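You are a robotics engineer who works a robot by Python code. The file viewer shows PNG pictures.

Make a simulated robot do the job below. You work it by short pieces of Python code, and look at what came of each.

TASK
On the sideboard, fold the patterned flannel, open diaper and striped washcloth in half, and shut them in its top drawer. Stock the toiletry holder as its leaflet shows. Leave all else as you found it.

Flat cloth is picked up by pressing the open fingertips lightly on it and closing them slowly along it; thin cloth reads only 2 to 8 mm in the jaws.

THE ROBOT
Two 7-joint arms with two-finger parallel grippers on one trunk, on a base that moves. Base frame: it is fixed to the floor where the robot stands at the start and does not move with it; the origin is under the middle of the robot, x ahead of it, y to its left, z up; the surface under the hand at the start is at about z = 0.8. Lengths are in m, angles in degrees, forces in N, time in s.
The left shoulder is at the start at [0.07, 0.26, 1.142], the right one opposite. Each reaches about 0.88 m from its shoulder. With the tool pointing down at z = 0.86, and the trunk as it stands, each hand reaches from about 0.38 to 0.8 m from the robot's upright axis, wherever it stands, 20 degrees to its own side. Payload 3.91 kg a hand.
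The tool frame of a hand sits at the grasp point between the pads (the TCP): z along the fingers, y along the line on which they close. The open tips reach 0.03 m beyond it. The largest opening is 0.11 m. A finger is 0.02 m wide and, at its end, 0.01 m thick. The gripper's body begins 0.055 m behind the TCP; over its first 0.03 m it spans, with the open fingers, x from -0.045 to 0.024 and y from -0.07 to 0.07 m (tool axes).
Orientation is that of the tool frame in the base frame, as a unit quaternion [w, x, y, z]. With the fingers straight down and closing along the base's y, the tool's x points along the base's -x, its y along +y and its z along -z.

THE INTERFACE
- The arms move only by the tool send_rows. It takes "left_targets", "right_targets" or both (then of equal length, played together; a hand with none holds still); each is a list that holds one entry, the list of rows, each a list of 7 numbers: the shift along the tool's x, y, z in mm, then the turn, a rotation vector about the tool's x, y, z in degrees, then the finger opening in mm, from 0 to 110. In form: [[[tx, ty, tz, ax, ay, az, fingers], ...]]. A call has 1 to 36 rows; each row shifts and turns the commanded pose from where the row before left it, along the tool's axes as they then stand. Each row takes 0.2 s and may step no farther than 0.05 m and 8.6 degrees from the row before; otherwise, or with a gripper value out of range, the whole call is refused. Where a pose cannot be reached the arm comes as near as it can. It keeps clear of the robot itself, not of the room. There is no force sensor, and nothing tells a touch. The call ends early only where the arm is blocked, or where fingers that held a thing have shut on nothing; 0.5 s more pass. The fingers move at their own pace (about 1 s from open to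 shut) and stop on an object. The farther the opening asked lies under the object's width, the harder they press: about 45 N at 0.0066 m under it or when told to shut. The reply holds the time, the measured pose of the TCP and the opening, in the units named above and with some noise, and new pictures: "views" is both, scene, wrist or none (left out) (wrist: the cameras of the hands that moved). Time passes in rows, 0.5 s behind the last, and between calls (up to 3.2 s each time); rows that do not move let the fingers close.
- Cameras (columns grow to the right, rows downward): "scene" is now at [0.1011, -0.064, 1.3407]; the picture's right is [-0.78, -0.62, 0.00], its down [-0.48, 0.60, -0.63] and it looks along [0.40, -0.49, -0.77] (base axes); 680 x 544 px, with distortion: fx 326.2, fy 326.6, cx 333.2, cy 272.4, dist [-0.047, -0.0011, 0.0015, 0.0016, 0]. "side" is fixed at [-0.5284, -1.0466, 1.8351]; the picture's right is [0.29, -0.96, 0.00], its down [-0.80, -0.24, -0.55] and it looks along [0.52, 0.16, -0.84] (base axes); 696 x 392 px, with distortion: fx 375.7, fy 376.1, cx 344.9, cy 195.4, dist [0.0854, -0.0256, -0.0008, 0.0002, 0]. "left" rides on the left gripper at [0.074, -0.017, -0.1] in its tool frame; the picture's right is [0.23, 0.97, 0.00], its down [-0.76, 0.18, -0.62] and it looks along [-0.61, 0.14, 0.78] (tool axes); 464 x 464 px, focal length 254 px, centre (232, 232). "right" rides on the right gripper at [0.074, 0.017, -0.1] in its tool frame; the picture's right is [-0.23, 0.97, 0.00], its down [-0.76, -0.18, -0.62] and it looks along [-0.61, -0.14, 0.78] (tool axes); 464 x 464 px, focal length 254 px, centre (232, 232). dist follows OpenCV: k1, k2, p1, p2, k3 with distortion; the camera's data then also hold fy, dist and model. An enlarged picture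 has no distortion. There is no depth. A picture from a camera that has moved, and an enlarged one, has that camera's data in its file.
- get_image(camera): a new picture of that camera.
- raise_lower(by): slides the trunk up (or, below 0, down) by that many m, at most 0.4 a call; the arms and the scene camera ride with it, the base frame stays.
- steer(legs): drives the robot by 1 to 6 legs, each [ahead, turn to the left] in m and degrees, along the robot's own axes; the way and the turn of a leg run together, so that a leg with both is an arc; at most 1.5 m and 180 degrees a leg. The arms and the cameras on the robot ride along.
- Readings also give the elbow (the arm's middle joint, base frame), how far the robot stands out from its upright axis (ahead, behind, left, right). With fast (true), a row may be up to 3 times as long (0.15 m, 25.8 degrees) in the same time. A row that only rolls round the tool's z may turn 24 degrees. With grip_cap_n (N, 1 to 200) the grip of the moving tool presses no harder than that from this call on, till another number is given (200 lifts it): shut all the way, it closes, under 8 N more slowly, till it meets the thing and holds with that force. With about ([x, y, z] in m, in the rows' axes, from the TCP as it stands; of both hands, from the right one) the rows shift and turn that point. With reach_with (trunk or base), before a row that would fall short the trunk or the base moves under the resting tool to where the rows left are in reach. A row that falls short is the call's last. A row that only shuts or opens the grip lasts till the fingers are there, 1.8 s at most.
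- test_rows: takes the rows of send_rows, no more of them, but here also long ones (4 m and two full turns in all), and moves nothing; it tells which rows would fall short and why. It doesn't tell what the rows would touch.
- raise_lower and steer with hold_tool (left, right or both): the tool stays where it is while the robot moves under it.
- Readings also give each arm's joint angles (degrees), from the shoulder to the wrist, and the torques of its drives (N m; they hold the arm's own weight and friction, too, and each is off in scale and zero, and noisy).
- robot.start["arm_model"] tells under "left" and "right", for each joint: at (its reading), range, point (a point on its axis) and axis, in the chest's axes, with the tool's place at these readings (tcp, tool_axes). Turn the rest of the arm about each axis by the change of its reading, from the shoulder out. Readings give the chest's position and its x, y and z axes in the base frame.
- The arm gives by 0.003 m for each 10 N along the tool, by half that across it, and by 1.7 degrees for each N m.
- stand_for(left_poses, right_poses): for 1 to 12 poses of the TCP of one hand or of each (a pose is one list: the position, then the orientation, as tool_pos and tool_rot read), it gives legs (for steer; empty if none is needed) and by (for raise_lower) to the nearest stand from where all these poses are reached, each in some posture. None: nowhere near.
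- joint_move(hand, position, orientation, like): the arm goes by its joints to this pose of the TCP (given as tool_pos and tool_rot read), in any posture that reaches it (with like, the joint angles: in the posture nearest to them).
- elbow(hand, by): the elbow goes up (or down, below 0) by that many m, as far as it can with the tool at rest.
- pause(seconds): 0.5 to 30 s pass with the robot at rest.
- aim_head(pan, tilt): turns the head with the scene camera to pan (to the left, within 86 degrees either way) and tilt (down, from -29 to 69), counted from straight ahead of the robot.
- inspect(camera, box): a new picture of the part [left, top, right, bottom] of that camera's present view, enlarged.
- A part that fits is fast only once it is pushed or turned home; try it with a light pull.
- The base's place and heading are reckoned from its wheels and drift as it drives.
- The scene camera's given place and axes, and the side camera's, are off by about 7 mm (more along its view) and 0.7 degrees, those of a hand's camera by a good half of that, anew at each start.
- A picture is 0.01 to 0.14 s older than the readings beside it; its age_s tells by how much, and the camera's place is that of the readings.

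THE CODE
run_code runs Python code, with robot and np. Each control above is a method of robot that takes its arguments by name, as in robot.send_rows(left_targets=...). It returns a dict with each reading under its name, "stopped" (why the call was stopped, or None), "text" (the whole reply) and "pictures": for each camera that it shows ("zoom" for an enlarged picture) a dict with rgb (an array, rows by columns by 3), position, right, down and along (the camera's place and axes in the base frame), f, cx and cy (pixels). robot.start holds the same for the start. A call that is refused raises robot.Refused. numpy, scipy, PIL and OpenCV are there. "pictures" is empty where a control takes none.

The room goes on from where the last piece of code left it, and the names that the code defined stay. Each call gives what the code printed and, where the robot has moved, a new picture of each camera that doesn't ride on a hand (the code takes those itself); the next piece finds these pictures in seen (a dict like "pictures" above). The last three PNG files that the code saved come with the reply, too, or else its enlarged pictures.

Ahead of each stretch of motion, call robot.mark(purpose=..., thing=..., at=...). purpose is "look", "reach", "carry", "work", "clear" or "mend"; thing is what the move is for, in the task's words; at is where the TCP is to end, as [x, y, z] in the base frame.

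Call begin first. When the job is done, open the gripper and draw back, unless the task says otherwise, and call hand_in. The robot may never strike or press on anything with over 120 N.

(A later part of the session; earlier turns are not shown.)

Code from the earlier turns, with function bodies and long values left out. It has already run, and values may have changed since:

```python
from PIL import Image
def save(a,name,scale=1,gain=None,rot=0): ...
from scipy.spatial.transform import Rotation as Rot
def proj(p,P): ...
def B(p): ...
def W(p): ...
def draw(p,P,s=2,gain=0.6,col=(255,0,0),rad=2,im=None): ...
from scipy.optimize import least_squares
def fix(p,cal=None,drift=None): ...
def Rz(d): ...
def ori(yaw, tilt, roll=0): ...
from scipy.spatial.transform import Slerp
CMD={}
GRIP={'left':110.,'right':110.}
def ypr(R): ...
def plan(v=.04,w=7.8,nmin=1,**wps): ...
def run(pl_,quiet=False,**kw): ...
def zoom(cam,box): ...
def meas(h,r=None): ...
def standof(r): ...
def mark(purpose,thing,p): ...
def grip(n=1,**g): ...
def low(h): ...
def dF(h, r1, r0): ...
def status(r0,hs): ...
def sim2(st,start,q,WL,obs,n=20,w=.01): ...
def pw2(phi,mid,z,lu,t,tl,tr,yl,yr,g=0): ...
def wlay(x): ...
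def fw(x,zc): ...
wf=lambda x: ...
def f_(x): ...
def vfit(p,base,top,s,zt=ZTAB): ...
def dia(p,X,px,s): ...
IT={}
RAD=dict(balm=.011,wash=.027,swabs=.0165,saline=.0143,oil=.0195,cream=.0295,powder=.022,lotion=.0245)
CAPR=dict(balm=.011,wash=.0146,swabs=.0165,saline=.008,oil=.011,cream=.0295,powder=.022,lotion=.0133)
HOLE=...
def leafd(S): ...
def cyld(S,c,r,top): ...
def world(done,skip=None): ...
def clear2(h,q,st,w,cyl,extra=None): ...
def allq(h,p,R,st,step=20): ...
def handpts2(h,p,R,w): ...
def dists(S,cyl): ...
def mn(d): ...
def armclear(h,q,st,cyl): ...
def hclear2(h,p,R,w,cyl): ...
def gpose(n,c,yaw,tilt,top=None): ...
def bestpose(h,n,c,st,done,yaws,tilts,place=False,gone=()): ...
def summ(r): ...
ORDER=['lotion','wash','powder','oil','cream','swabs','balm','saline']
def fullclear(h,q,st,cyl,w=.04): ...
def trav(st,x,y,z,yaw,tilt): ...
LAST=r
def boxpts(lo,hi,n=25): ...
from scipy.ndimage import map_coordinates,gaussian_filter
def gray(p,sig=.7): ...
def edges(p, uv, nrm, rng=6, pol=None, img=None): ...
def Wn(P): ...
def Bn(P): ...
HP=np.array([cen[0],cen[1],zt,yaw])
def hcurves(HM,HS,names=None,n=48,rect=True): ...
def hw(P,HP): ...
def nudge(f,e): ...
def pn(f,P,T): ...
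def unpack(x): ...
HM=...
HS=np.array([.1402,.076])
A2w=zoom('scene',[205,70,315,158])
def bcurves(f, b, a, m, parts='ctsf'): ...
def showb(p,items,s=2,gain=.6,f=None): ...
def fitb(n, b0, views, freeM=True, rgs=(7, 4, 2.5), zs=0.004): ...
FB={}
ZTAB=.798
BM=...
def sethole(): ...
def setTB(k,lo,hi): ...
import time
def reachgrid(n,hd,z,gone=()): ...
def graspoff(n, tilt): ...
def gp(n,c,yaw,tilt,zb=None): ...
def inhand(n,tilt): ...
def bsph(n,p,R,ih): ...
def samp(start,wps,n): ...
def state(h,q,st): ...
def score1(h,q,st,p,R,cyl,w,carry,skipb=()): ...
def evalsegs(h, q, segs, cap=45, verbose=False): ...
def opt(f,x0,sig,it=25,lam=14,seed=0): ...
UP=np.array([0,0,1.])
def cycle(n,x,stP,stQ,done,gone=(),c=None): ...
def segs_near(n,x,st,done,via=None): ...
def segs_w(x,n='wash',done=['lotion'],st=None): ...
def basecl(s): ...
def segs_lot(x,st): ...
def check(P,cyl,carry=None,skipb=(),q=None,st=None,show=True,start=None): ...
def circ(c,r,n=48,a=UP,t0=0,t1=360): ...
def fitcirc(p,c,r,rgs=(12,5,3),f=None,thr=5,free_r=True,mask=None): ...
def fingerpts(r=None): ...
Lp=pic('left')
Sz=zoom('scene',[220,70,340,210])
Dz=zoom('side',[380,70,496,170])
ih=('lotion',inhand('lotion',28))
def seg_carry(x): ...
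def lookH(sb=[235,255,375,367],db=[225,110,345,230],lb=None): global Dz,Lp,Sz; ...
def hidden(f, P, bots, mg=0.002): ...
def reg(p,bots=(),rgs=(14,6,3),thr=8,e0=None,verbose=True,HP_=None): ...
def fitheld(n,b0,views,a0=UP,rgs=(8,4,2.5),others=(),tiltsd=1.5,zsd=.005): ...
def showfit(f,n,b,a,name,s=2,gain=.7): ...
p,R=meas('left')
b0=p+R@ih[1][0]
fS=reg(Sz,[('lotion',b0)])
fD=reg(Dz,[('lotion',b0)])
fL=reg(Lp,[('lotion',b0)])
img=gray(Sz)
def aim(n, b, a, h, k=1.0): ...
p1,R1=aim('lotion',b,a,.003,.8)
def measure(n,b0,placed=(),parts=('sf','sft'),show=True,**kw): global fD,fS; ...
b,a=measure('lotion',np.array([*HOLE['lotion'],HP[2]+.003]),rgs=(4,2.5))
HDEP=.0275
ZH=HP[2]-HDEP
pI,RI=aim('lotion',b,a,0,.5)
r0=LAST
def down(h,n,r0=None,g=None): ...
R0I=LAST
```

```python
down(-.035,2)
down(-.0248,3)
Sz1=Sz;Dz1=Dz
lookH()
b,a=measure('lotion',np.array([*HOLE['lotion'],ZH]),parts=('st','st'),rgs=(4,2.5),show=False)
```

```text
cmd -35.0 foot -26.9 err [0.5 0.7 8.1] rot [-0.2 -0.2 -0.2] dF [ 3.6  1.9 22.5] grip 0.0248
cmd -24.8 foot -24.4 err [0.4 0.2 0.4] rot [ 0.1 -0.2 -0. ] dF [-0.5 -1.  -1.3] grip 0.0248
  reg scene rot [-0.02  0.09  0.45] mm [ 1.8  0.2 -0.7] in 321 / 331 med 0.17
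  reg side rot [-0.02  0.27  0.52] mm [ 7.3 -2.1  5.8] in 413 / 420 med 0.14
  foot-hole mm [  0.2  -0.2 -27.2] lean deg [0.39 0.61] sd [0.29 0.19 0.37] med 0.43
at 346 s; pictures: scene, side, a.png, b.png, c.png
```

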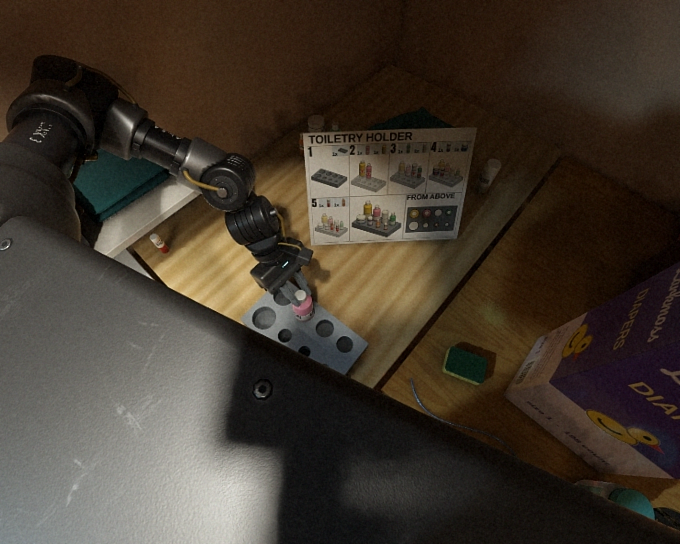

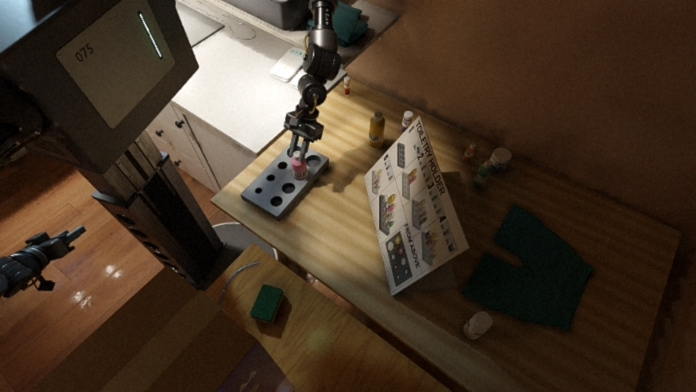

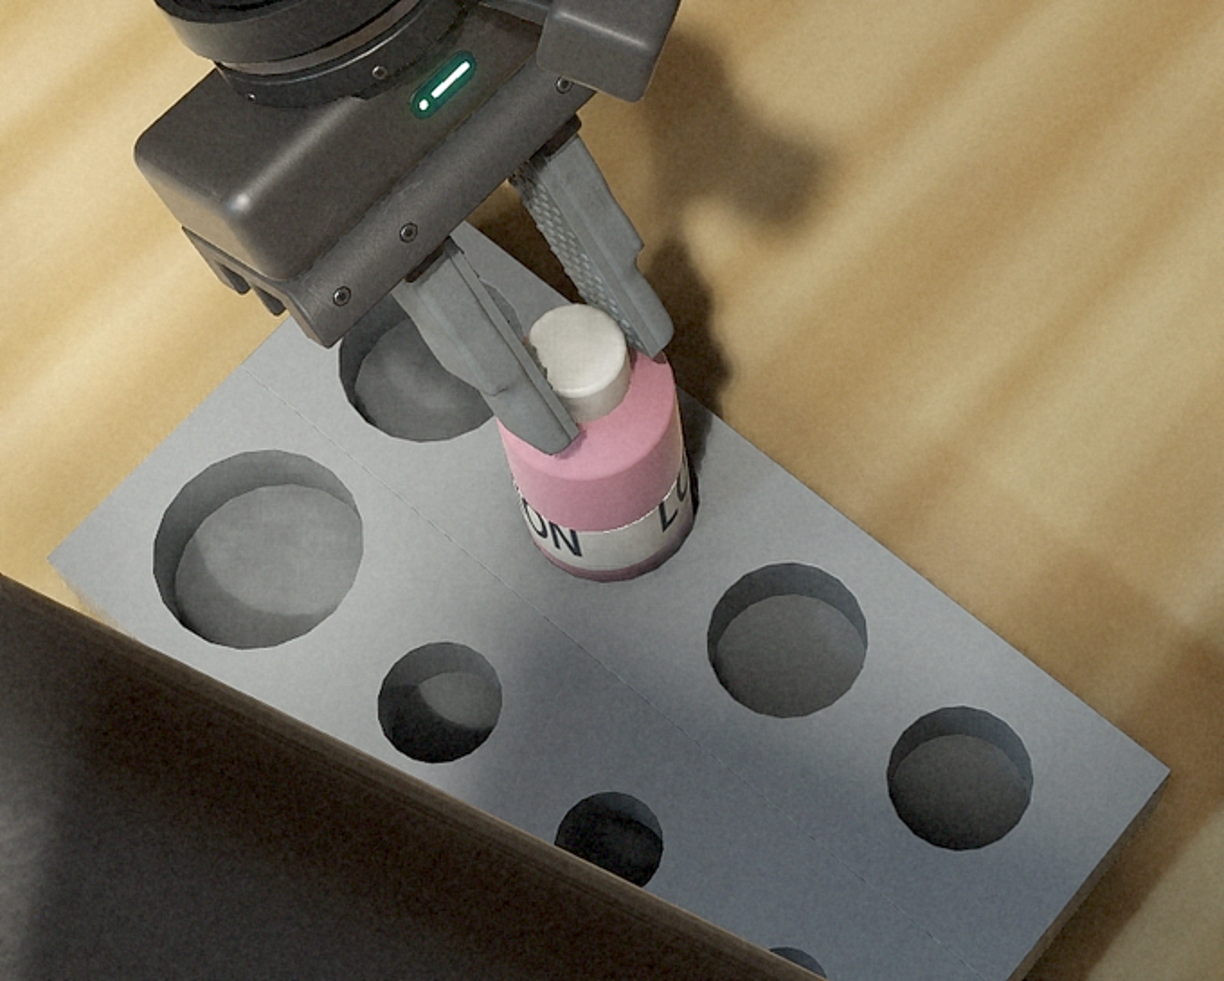

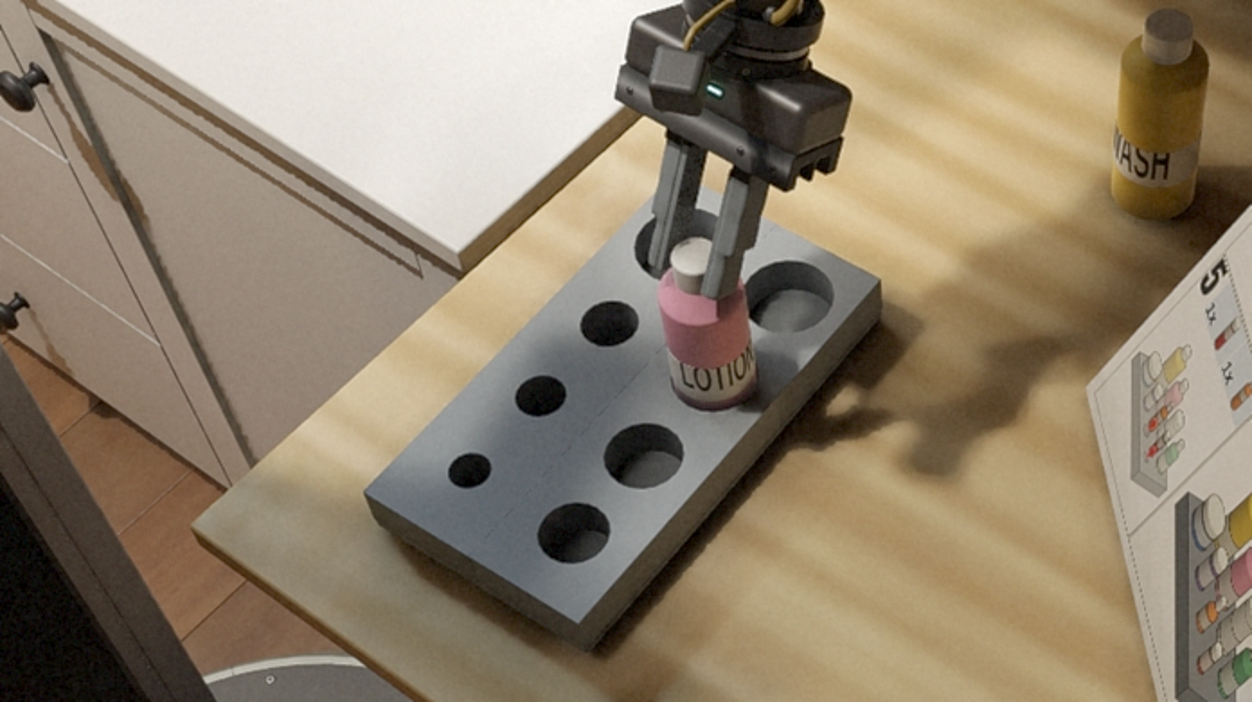

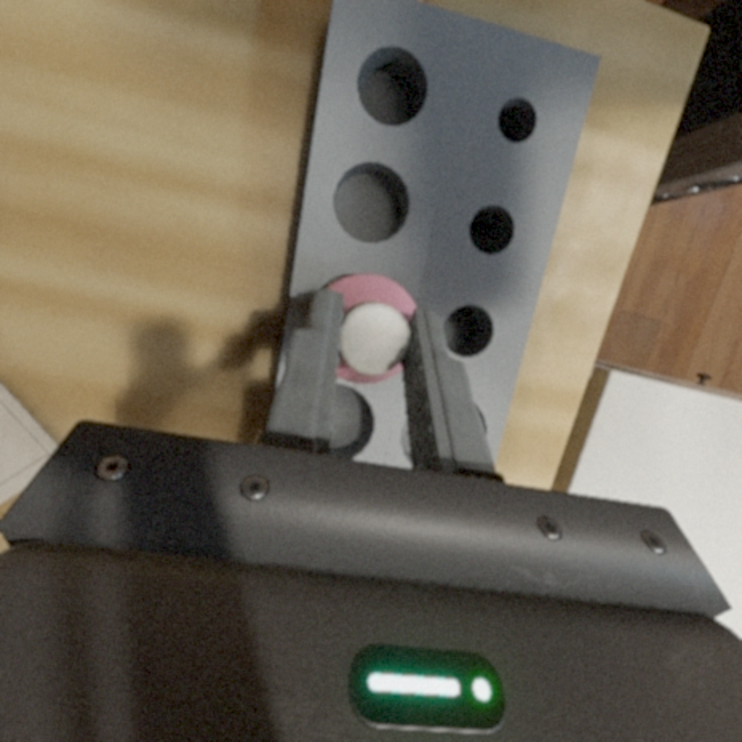

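```python
def shift(p1,p2,box):
    a=gray(p1,.6).mean(2).astype(np.float32);b=gray(p2,.6).mean(2).astype(np.float32);x0,y0,x1,y1=[int(v) for v in box]
    Y,X=np.mgrid[y0:y1,x0:x1];A=a[y0:y1,x0:x1];A=(A-A.mean())/A.std()
    def r(d):
        Bm=map_coordinates(b,[Y+d[1],X+d[0]],order=1);return ((Bm-Bm.mean())/Bm.std()-A).ravel()
    best=min(((np.sum(r((dx,dy))**2),dx,dy) for dx in range(-5,6) for dy in range(-5,6)));return least_squares(r,[best[1]+.01,best[2]+.01],diff_step=None).x.round(2)
print('label',shift(Dz1,Dz,np.array([675,350,750,400])/1.8),'cap',shift(Dz1,Dz,np.array([675,240,730,300])/1.8),'holder',shift(Dz1,Dz,np.array([560,290,660,490])/1.8))
P0=np.array([*HOLE['lotion'],ZH+.05]);print('px per mm up',(proj(fD,Bn([P0+UP*.001]))-proj(fD,Bn([P0])))[0])
print(LAST['left_joint torques'],R0I['left_joint torques'])
```

```text
label [-0.24 -0.92] cap [-0.34 -1.1 ] holder [0.   0.01]
px per mm up [-0.097  -0.6025]
[16.22, 2.82, 6.37, 5.02, 0.7, 0.72, 0.0] [15.88, 2.64, 6.88, 5.18, 0.88, 0.5, -0.06]
at 346 s; pictures: none, as the robot has not moved
```

```python
mark('work','lotion',pI-UP*HDEP)
DB=[225,110,345,230];lab=np.array([675,350,750,400])/1.8
def rise(ref=None):
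    z=zoom('side',DB);s=shift(ref or Dz1,z,lab);hs=shift(ref or Dz1,z,np.array([560,290,660,490])/1.8);print('     bottle rise mm',round(-s[1]/.6,2),'holder px',hs);return z
down(.002,3)
down(-.0235,4);rise()
for h in(-.026,-.028,-.031):down(h,1);rise()
save(Dz1['rgb'],'a.png')
```

```text
cmd 2.0 foot 1.9 err [ 0.4  0.4 -0.1] rot [ 0.1 -0.2 -0. ] dF [-0.8 -0.8 -2.3] grip 0.0248
cmd -23.5 foot -23.9 err [-0.1 -0.3 -0.4] rot [ 0.1 -0.2 -0. ] dF [ 0.1 -0.1  0.3] grip 0.0248
     bottle rise mm 2.17 holder px [0.01 0.01]
cmd -26.0 foot -25.5 err [-0.5 -0.3  0.5] rot [ 0.  -0.2 -0.1] dF [-0.  -0.2  0.5] grip 0.0248
     bottle rise mm -0.0 holder px [-0.03  0.02]
cmd -28.0 foot -26.7 err [0.1 0.1 1.3] rot [-0.  -0.3 -0. ] dF [-0.5 -0.3  1.6] grip 0.0248
     bottle rise mm -0.53 holder px [-0.03  0.  ]
cmd -31.0 foot -26.7 err [-0.1  0.   4.3] rot [-0.1 -0.3 -0.1] dF [ 1.8  1.5 10.9] grip 0.0248
     bottle rise mm -0.65 holder px [-0.03  0.01]
at 350 s; pictures: scene, side, a.png
```

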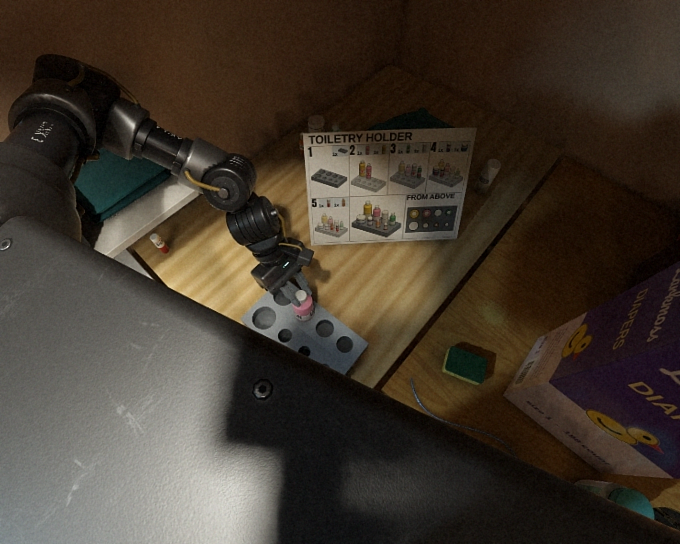

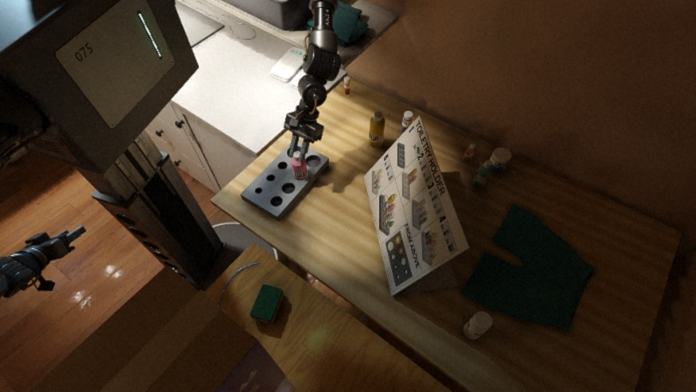

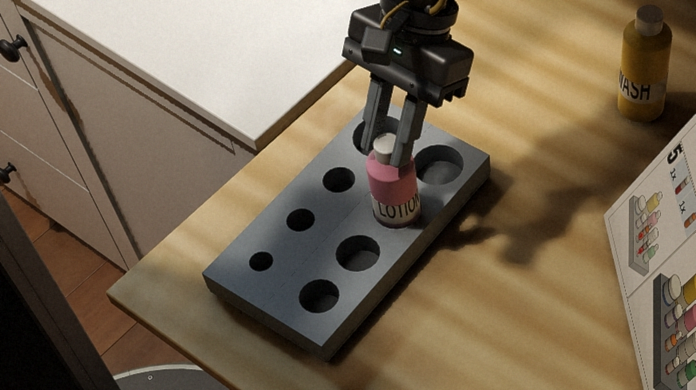

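```python
down(-.040,2);zP=rise()
down(-.027,3);z0=rise(zP)
down(-.0258,1);rise(z0)
down(-.0246,1);rise(z0)
```

```text
t 350.4 stopped None stand [  0.072  -0.337 -72.958   1.41 ]
  left [ 0.387  -0.6002  0.9533] [-178.9   27.2   -0.8] err [ 0.1  0.5 13. ] 0.3 grip 0.0248 
     q [  73.7   49.  -120.1  116.2  -35.5   -6.9 -139.6] elb [ 0.65 -0.52  1.32] planter -0.029 
     tq [6.58, 1.48, 0.03, -3.11, -0.57, -1.65, -0.09]
t: 350.4
left_tool_pos: [0.1244, -0.7018, 0.9533]
left_tool_rot: [-0.231, 0.165, 0.958, 0.043]
left_grip_width: 0.0248
left_joint angles: [73.7, 49.0, -120.1, 116.2, -35.5, -6.9, -139.6]
left_joint torques: [6.58, 1.48, 0.03, -3.11, -0.57, -1.65, -0.09]
left_elbow: [0.43, -0.708, 1.32]
right_tool_pos: [-0.2853, -0.1592, 0.8747]
right_tool_rot: [0.477, -0.24, 0.845, -0.03]
right_grip_width: 0.0397
right_joint angles: [-49.6, 52.4, -46.2, 100.5, -26.9, 8.8, -59.3]
right_joint torques: [-9.99, 7.16, -2.66, 3.97, -1.16, 0.71, -0.01]
right_elbow: [-0.609, -0.198, 1.233]
left joints allow a turn abo
Traceback (most recent call last):
  File "code229", line 1, in <module>
    down(-.040,2);zP=rise()
    ~~~~^^^^^^^^^
  File "code225", line 7, in down
    run({'left':rows},quiet=True);p,R=meas('left');e=(p-p1)*1000
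    ~~~^^^^^^^^^^^^^^^^^^^^^^^^^^
  File "code22", line 64, in run
    if bad:print(r['text'][:600]);raise RuntimeError('stopped or short')
                                  ^^^^^^^^^^^^^^^^^^^^^^^^^^^^^^^^^^^^^^
RuntimeError: stopped or short
at 350 s; pictures: scene, side
```

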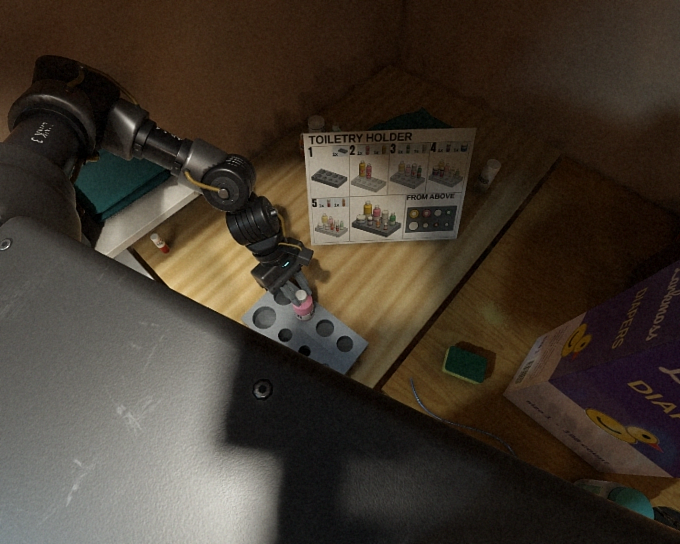

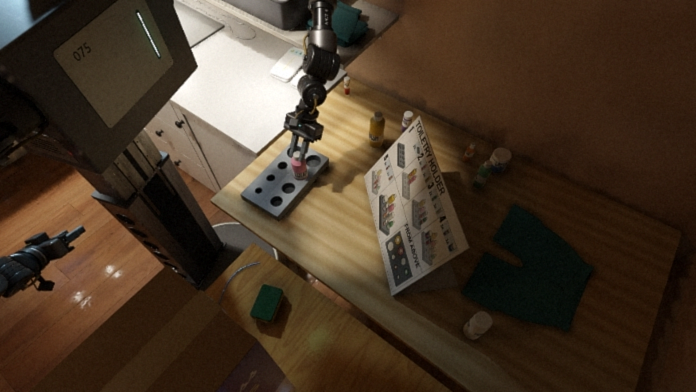

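```python
print(dF('left',LAST,R0I));zP=rise()
down(-.027,3);z0=rise(zP)
down(-.0258,1);rise(z0)
down(-.0246,1);rise(z0)
```

```text
[ 5.43    3.3483 37.4484]
     bottle rise mm -0.57 holder px [ 0.01 -0.02]
cmd -27.0 foot -26.8 err [0.1 0.2 0.2] rot [-0.1 -0.2 -0.1] dF [-0.8 -1.   1.2] grip 0.0248
     bottle rise mm -0.07 holder px [0.01 0.03]
cmd -25.8 foot -26.4 err [ 0.   0.3 -0.6] rot [ 0.  -0.2 -0.1] dF [-1.1 -0.9 -2.6] grip 0.0248
     bottle rise mm 0.68 holder px [-0.03  0.  ]
cmd -24.6 foot -24.6 err [-0.1  0.   0. ] rot [ 0.  -0.2 -0.1] dF [-1.5 -1.2 -3.4] grip 0.0248
     bottle rise mm 1.75 holder px [0.   0.01]
at 352 s; pictures: scene, side, 527_zoom.png, 529_zoom.png, 531_zoom.png
```

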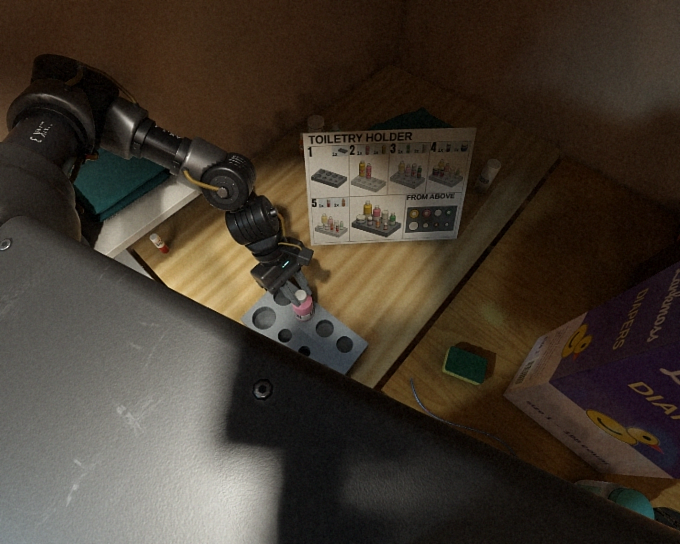

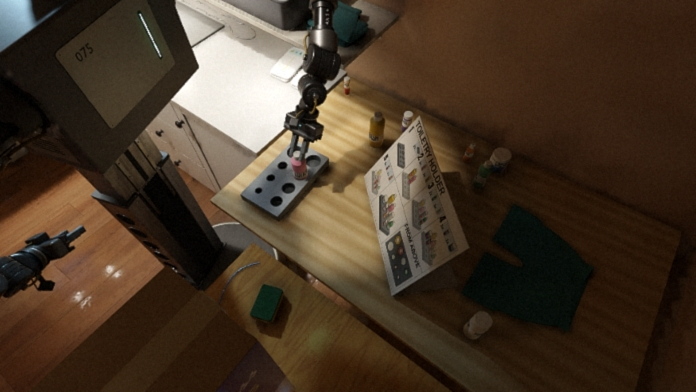

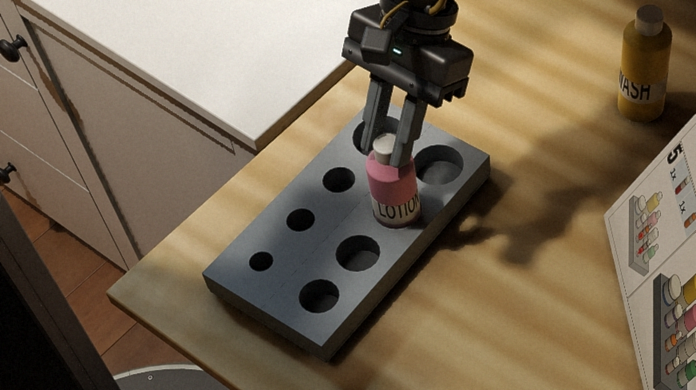

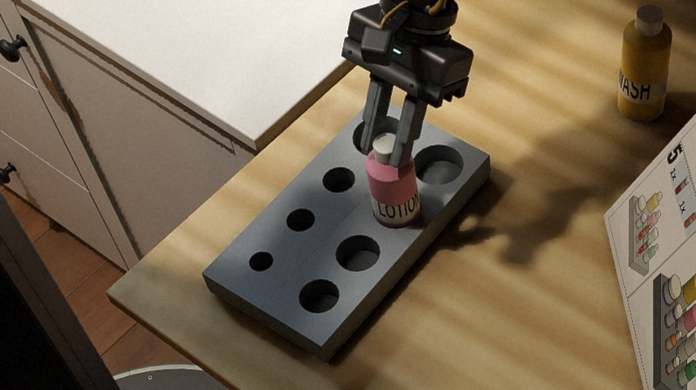

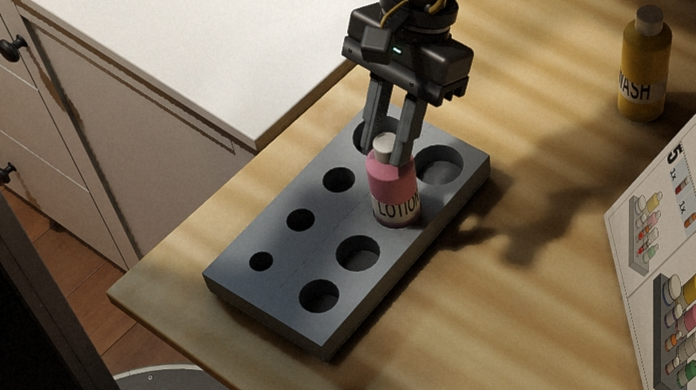

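```python
Lf=zoom('scene',[345,195,410,247]);save(Lf['rgb'],'a.png',2,.7)
Lf2=zoom('scene',[345,140,470,200]);save(Lf2['rgb'],'b.png',2,.6)
fz=reg(z0,[('lotion',np.array([*HOLE['lotion'],ZH]))])
def ring(f,b,r,h):
    c=W(f['position'])-b;t=np.degrees(np.arctan2(c[1],c[0]));return circ(b+UP*h,r,30,UP,t-65,t+65)
def rings(f,b,r,hs):
    g=gray(f,.6);out=[]
    for h in hs:
        Pp,T=ring(f,b,r,h);uv=proj(f,Bn(Pp));out.append([np.median(map_coordinates(g[...,k],uv.T[::-1],order=1)) for k in range(3)])
    out=np.array(out);d=np.abs(np.gradient(out[:,1]));pk=[i for i in range(2,len(d)-2) if d[i]==d[max(0,i-6):i+7].max() and d[i]>.25*d.max()];return [(round(hs[i]*1000,1),round(d[i],1)) for i in pk]
print('seated, above rim',rings(fz,np.array([*HOLE['lotion'],HP[2]]),RAD['lotion'],np.arange(-.006,.11,.00025)))
f=fix(A2w);x=FB['lotion'];f2=dict(f);f2['cx']=f['cx']+x[7];f2['cy']=f['cy']+x[8]
print('standing',rings(f2,x[:3],RAD['lotion'],np.arange(-.006,.14,.00025)))
```

```text
reg side rot [-0.01  0.28  0.53] mm [ 7.4 -2.3  5.8] in 415 / 420 med 0.14
seated, above rim [(np.float64(-0.5), np.float64(4.6)), (np.float64(6.3), np.float64(2.5)), (np.float64(20.5), np.float64(2.9)), (np.float64(35.0), np.float64(1.3)), (np.float64(75.8), np.float64(3.7)), (np.float64(99.8), np.float64(2.8)), (np.float64(102.0), np.float64(1.5)), (np.float64(106.8), np.float64(1.9))]
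standing [(np.float64(3.3), np.float64(4.6)), (np.float64(35.5), np.float64(12.6)), (np.float64(46.3), np.float64(9.0)), (np.float64(49.3), np.float64(18.0)), (np.float64(65.5), np.float64(12.2))]
at 352 s; pictures: a.png, b.png
```

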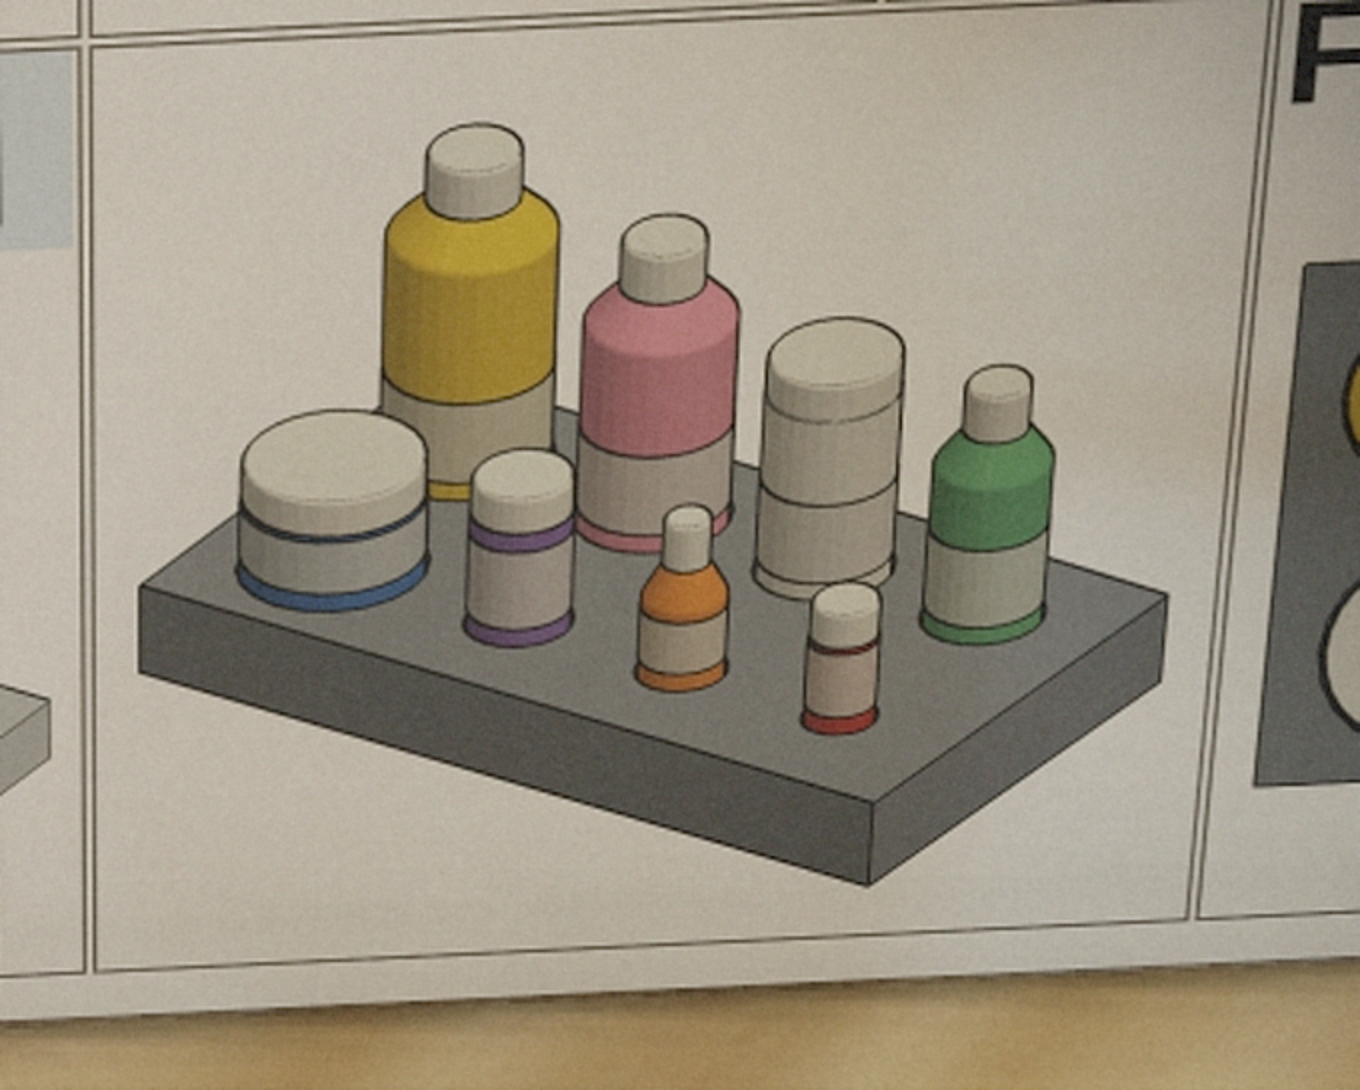

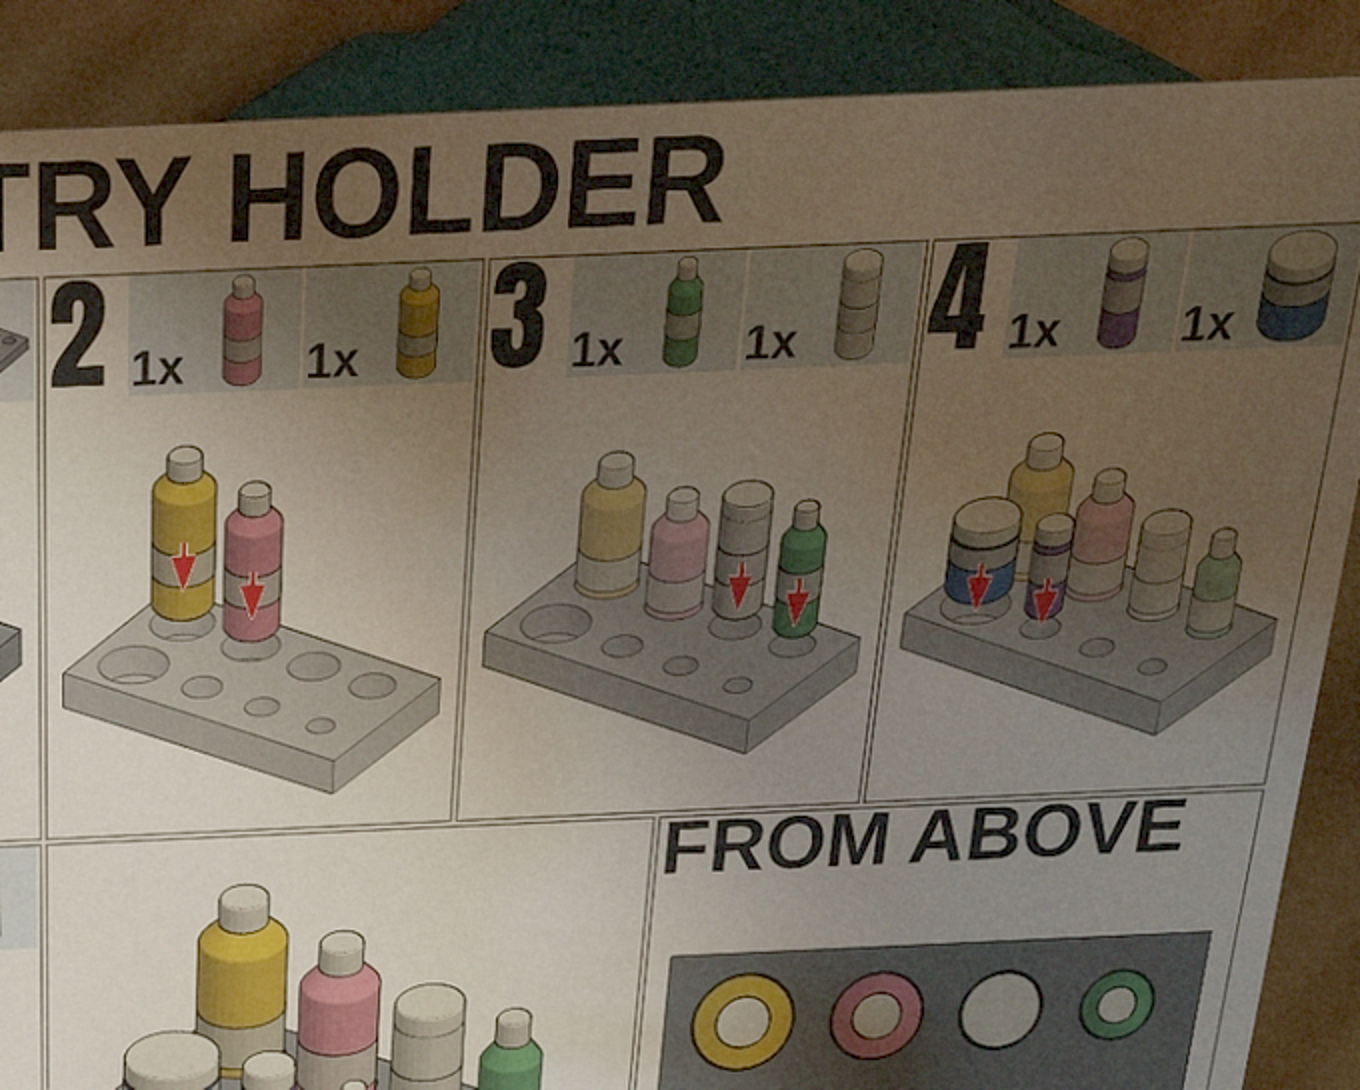

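```python
def rowsz(hs,g=None):return {'left':[(pI+UP*h,RI,GRIP['left'] if g is None else g) for h in hs]}
mark('work','lotion',pI-UP*HDEP)
run(rowsz([-.016,-.004,.002,.001,-.005,-.016,-.025,-.031,-.034]),quiet=True);print((meas('left')[0]-pI)*1000,dF('left',LAST,R0I))
run(rowsz([-.0278]),quiet=True);print((meas('left')[0]-pI)*1000,dF('left',LAST,R0I))
# holder's turn, as all three cameras see it
for dy in(-.5,.5):
    H2=HP.copy();H2[3]+=dy;reg(Dz,[('lotion',np.array([*HOLE['lotion'],ZH]))],HP_=H2)
st=standof(LAST);ST=st;QS=np.array(LAST['left_joint angles'])
def world(done,skip=None):
    out=[]
    for n in ORDER:
        if n==skip:continue
        c=HOLE[n] if n in done else IT[n][:2];top=BM[n][0]+(ZH if n in done else ZTAB)
        if CAPR[n]<RAD[n]-.002:out+=[(n,c,RAD[n],top-.026),(n,c,CAPR[n],top)]
        else:out.append((n,c,RAD[n],top))
    return out
ORDER=['lotion','wash','oil','powder','swabs','cream','balm','saline']
def segs_w(x,n='wash',done=['lotion']):
    c=cycle(n,x,ST,ST,done);p0,R0=state('left',QS,ST);y0=ypr(R0)[0];y0=y0-360 if y0>60 else y0
    return segs_near(n,x,ST,done,via=[(p0+UP*.035+[.005,0,0],R0),((p0+c['pre'])/2+x[7:10],ori((y0+x[1])/2+x[10],(x[0]+27)/2))])
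t0=time.time()
for t_,yp,yq in((3,-170,-185),(0,-130,-130)):
    f=lambda x:evalsegs('left',QS,segs_w(x))[0]
    bx,bf=opt(f,[t_,yp,yq,0,-.03,.06,0,-.03,-.02,.05,0],[3,10,10,.02,.02,.02,6,.02,.02,.02,6],it=12)
    print(bx.round(3),round(bf,1),time.time()-t0);evalsegs('left',QS,segs_w(bx),verbose=True)
```

```text
[ -0.288    0.5911 -26.8604] [ 3.111   1.217  18.7995]
[ -0.1783   0.3118 -26.7604] [-0.112  -0.0873  5.2368]
  reg side rot [0.03 0.08 0.11] mm [ 2.7 -1.6  4.6] in 416 / 423 med 0.14
  reg side rot [-0.06  0.45  0.93] mm [11.6 -2.6  7. ] in 405 / 412 med 0.16
[  -4.58  -134.546 -131.976    0.023   -0.037    0.07   -11.166   -0.003   -0.038    0.051    0.158] 10.5 8.329551696777344
    reach [-72.96   1.41] [  92.   46. -124.   81.  -61.    4. -116.] worst 63 lim4 elb [ 0.67 -0.52  1.4 ]
    grasp [-72.96   1.41] [  84.   44. -125.   75.  -55.    3. -118.] worst 47 arm-shelf elb [ 0.66 -0.53  1.36]
    carry [-72.96   1.41] [  89.   38. -122.  129.  -69.  -18.  -61.] worst 45 lim4 elb [ 0.64 -0.57  1.39]
    insert [-72.96   1.41] [  80.   37. -123.  120.  -64.  -24.  -69.] worst 53 lim5 elb [ 0.63 -0.57  1.34]
    back [-72.96   1.41] [  89.   38. -121.  129.  -69.  -18.  -60.] worst 44 lim4 elb [ 0.64 -0.57  1.39]
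[  -5.525 -139.227 -143.342   -0.011   -0.013    0.065  -15.684    0.012   -0.032    0.035    7.245] 10.3 16.587130546569824
    reach [-72.96   1.41] [  92.   46. -125.   82.  -62.    3. -119.] worst 47 arm-shelf elb [ 0.67 -0.53  1.4 ]
    grasp [-72.96   1.41] [  84.   43. -126.   75.  -55.    3. -122.] worst 48 arm-shelf elb [ 0.66 -0.54  1.36]
    carry [-72.96   1.41] [  90.   36. -123.  129.  -69.  -19.  -70.] worst 44 lim4 elb [ 0.63 -0.58  1.39]
    insert [-72.96   1.41] [  81.   35. -125.  121.  -64.  -25.  -78.] worst 53 lim5 elb [ 0.63 -0.57  1.34]
    back [-72.96   1.41] [  90.   36. -123.  130.  -69.  -18.  -70.] worst 43 lim4 elb [ 0.63 -0.58  1.39]
at 355 s; pictures: scene, side
```

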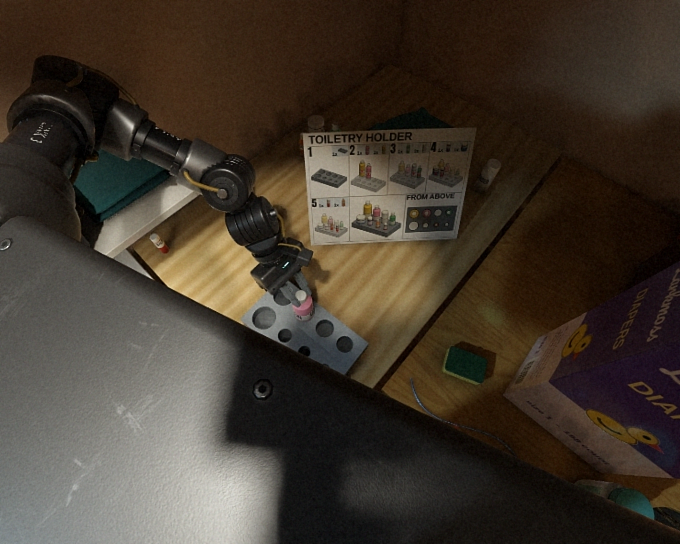

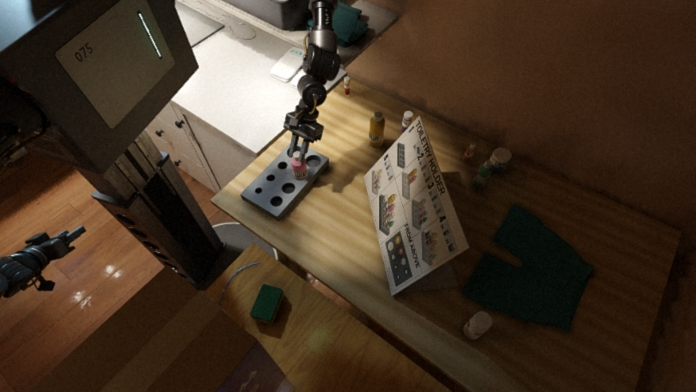

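```python
HP[3]-=.6;sethole();DONE=['lotion']
n='wash';pg,Rg=gp(n,IT[n][:2],-140,0);pre=pg+UP*.045;p0,R0=CMD['left']
GRIP['left']=50
P=plan(v=.035,w=6,left=[(p0+[.006,0,.04],R0,50),([.53,-.67,1.03],ori(-158,10),56),(pre,Rg,60)]);check(P,world(DONE));GRIP['left']=0
mark('clear','lotion',p0+UP*.04);run(grip(left=50),quiet=True)
mark('reach','wash',pg);r=run(P)
Lz=zoom('left',[110,100,370,360]);Image.fromarray(showb(Lz,{n:[*IT[n][:2],ZTAB]},2,.6)).save('a.png')
```

```text
12 rows; q [  90.   49. -124.   81.  -56.    5. -124.] maxdq 7 {'hand-shelf': 14, 'hand-lotion': 19, 'lim4': 21, 'lim3': 23, 'arm-shelf': 48, 'arm-towel': 50}
t 358.3 stopped None stand [  0.074  -0.34  -73.058   1.409]
  left [ 0.6712 -0.704   0.9984] [-140.1    0.1   -0. ] err [ 0.2  0.  -0.1] 0.2 grip 0.0596 
     q [  89.1   49.8 -122.2   81.2  -57.4    4.3 -124.4] elb [ 0.65 -0.53  1.39] leaflet -0.044 
     tq [20.66, 1.01, 6.67, -0.82, 0.04, -0.01, -0.05]
at 358 s; pictures: scene, side, a.png
```

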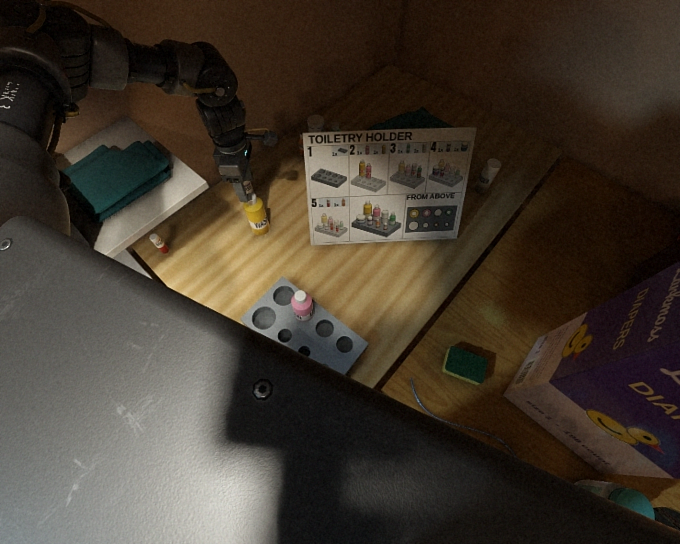

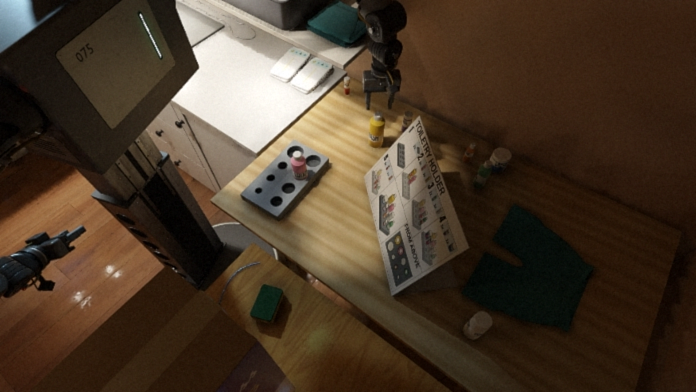

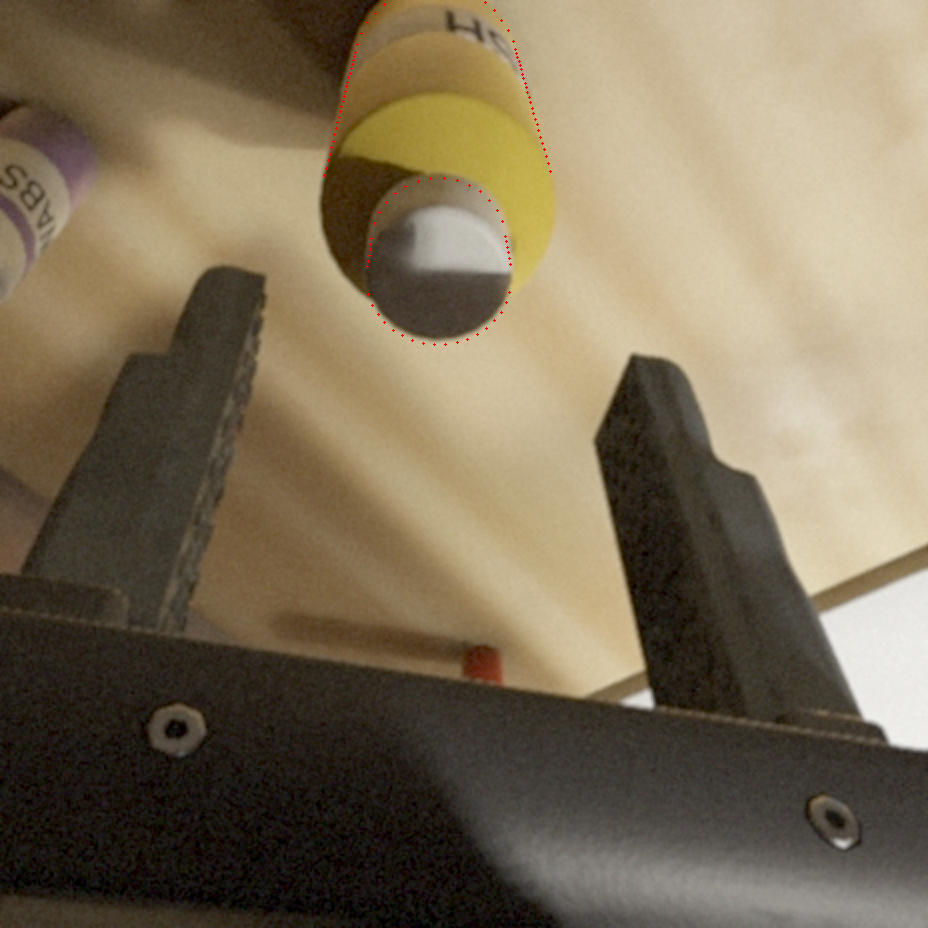

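```python
def locate(n,p,parts='ctsn',rgs=(10,5,3),c0=None,zsd=.0008):
    f=fix(p);x0=np.array([*(IT[n][:2] if c0 is None else c0),ZTAB]);x=x0.copy();img=gray(p,1.)
    for rg in rgs:
        P,T,lab=bcurves(f,x,UP,BM[n],parts);uv,nr=pn(f,P,T);m,s=edges(f,uv,nr,rg,img=img);ok=s>5
        rr=lambda x:((proj(f,Bn(bcurves(f,x,UP,BM[n],parts)[0]))-m)*nr).sum(1)[ok]/.5
        for k in range(4):
            w=1/np.sqrt(1+(rr(x)/(rg*2 if k==0 else 2))**2);x=least_squares(lambda x:np.r_[rr(x)*w*.5,(x[2]-ZTAB)/zsd],x,x_scale=.001).x
    print('  located',n,x.round(4),'moved',((x-x0)*1000).round(1),'n',ok.sum(),'med',round(np.median(abs(rr(x)))*.5,2));return x
def safe(P,cyl,carry=None,skipb=(),arm=25,hand=10,load=10,lim=5,**kw):
    q,W_=check(P,cyl,carry,skipb,**kw)
    for k,v in W_.items():
        if v<{'arm':arm,'han':hand,'loa':load,'lim':lim,'IKF':1}[k[:3]]:raise RuntimeError('too near: %s %.0f'%(k,v))
    return q
xw=locate('wash',Lz);IT['wash'][:2]=xw[:2]
pg,Rg=gp('wash',xw[:2],-140,0)
P=plan(v=.011,left=[(pg,Rg,GRIP['left'])]);safe(P,world(DONE,'wash'))
r0=LAST;mark('reach','wash',pg);run(P,quiet=True);status(r0,['left'])
Lz=zoom('left',[110,100,370,360]);x2=locate('wash',Lz,'ctn',(5,3));p,R=meas('left');off=R.T@(x2+UP*BM['wash'][0]-p)*1000;print('top in tool',off.round(1))
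assert abs(off[1])<1.8 and abs(off[0])<3
run(grip(left=0));Lg=zoom('left',[110,100,370,360]);save(np.hstack([Lz['rgb'],Lg['rgb']]),'a.png',1.4,.6)
```

```text
located wash [ 0.6705 -0.7053  0.7983] moved [-0.5 -1.3  0.3] n 82 med 0.61
6 rows; q [  83.   47. -123.   76.  -52.    4. -126.] maxdq 1 {'lim3': 24, 'hand-shelf': 29, 'arm-shelf': 37}
  left tip [ 0.6779 -0.6992  0.9248] err [ 0.1  0.1 -0.2] dF [-0.3 -0.1  0.6] grip 0.0596
  located wash [ 0.6699 -0.7053  0.7984] moved [-0.6 -0.   0.4] n 42 med 0.28
top in tool [ 0.7  0.4 11.9]
t 360.6 stopped None stand [  0.073  -0.34  -73.058   1.409]
  left [ 0.6703 -0.7058  0.9548] [-140.1    0.1   -0. ] err [-0.2 -0.5  1.3] 0.2 grip 0.0277 
     q [  83.2   47.2 -122.3   75.7  -52.6    4.  -125.9] elb [ 0.64 -0.54  1.36] leaflet -0.079 
     tq [18.61, 2.1, 5.26, -0.39, -0.18, 0.14, 0.03]
at 361 s; pictures: scene, side, a.png
```

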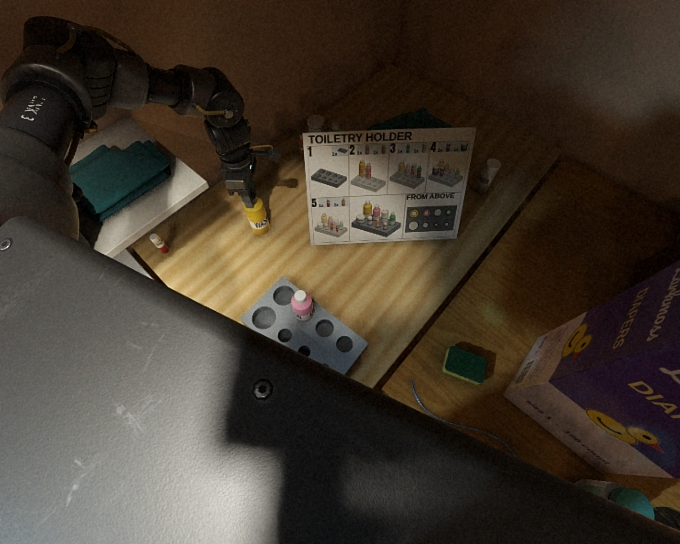

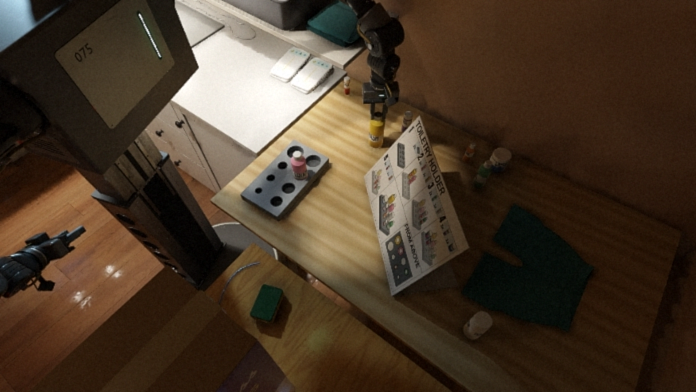

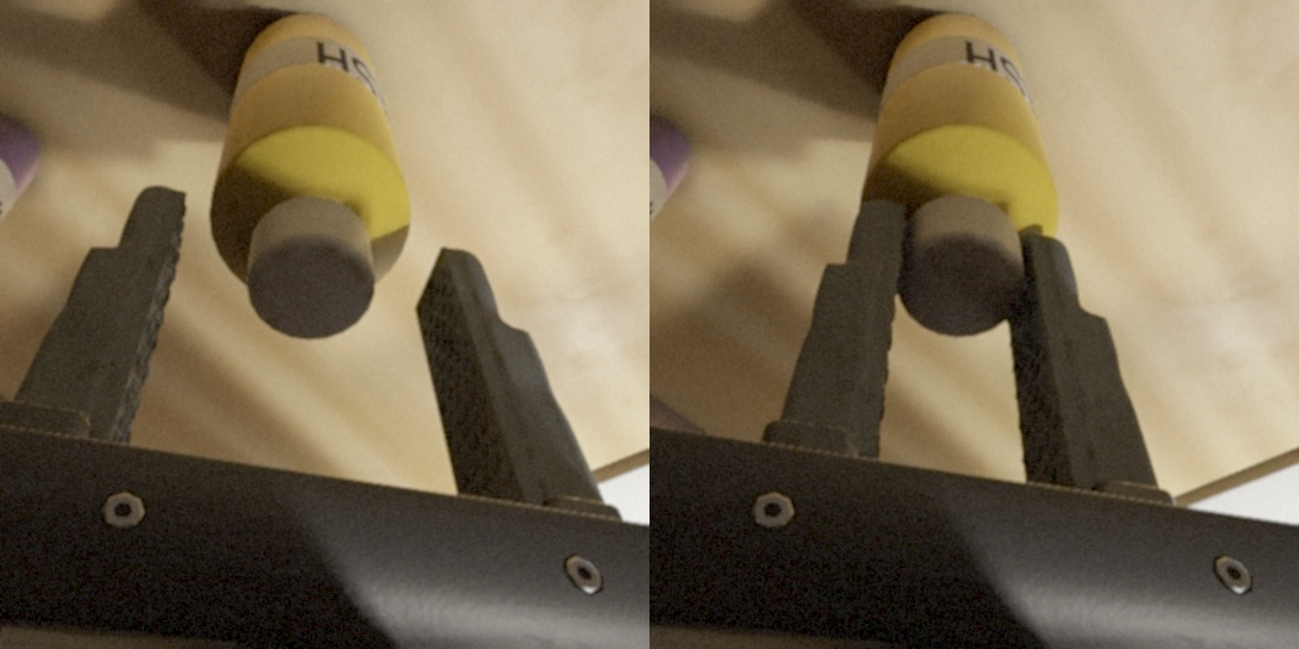

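```python
def held(n,foot):
    p,R=meas('left');return (n,(R.T@(np.array(foot)-p),R.T@UP))
def overhole(ih,R,h,bias=(0,0)):
    return np.array([HOLE[ih[0]][0]+bias[0],HOLE[ih[0]][1]+bias[1],HP[2]+h])-R@ih[1][0]
ih=held('wash',[*x2[:2],ZTAB]);cyl=world(DONE,'wash');p0,R0=CMD['left']
Rq=ori(-145,0);pq=overhole(ih,Rq,.009,(.0015,0))
P=plan(v=.028,w=6,left=[(p0+[-.003,-.002,.028],R0,0),([.59,-.715,1.015],ori(-141,0),0),([.50,-.65,1.028],ori(-144,0),0),(pq+UP*.018,Rq,0),(pq,Rq,0)])
safe(P,cyl,ih,('tab','holder'),hand=18,load=15)
mark('carry','wash',pq-UP*.036);run(P)
lookH(sb=[225,245,365,357],db=DB)
p,R=meas('left');b0=p+R@ih[1][0];print('kin',((b0-[*HOLE['wash'],HP[2]])*1000).round(1))
b,a=measure('wash',b0,DONE,parts=('sf','sf'))
```

```text
13 rows; q [  84.   43. -120.  128.  -64.  -23.  -81.] maxdq 6 {'lim4': 15, 'lim5': 18, 'load-lotion': 21, 'lim3': 25, 'hand-shelf': 34, 'arm-shelf': 38}
t 363.7 stopped None stand [  0.074  -0.34  -73.058   1.406]
  left [ 0.45   -0.5973  0.9992] [-145.2    0.1    0. ] err [ 0.8 -0.  -0.2] 0.3 grip 0.0273 
     q [  85.5   42.6 -121.2  128.1  -63.8  -23.1  -81.2] elb [ 0.63 -0.57  1.37] planter 0.034 
     tq [17.57, 1.13, 6.41, 3.54, 0.06, 0.14, -0.05]
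kin [ 2.  -0.2  8.8]
  reg scene rot [-0.11 -0.12 -0.09] mm [ 0.2  2.3 -1.1] in 284 / 288 med 0.17
  reg side rot [0.06 0.03 0.04] mm [ 1.6 -2.1  4.1] in 392 / 395 med 0.15
  foot-hole mm [-0.3 -1.7  8.6] lean deg [0.2  0.25] sd [0.22 0.11 0.37] med 0.23
at 364 s; pictures: scene, side, c.png, a.png, b.png
```

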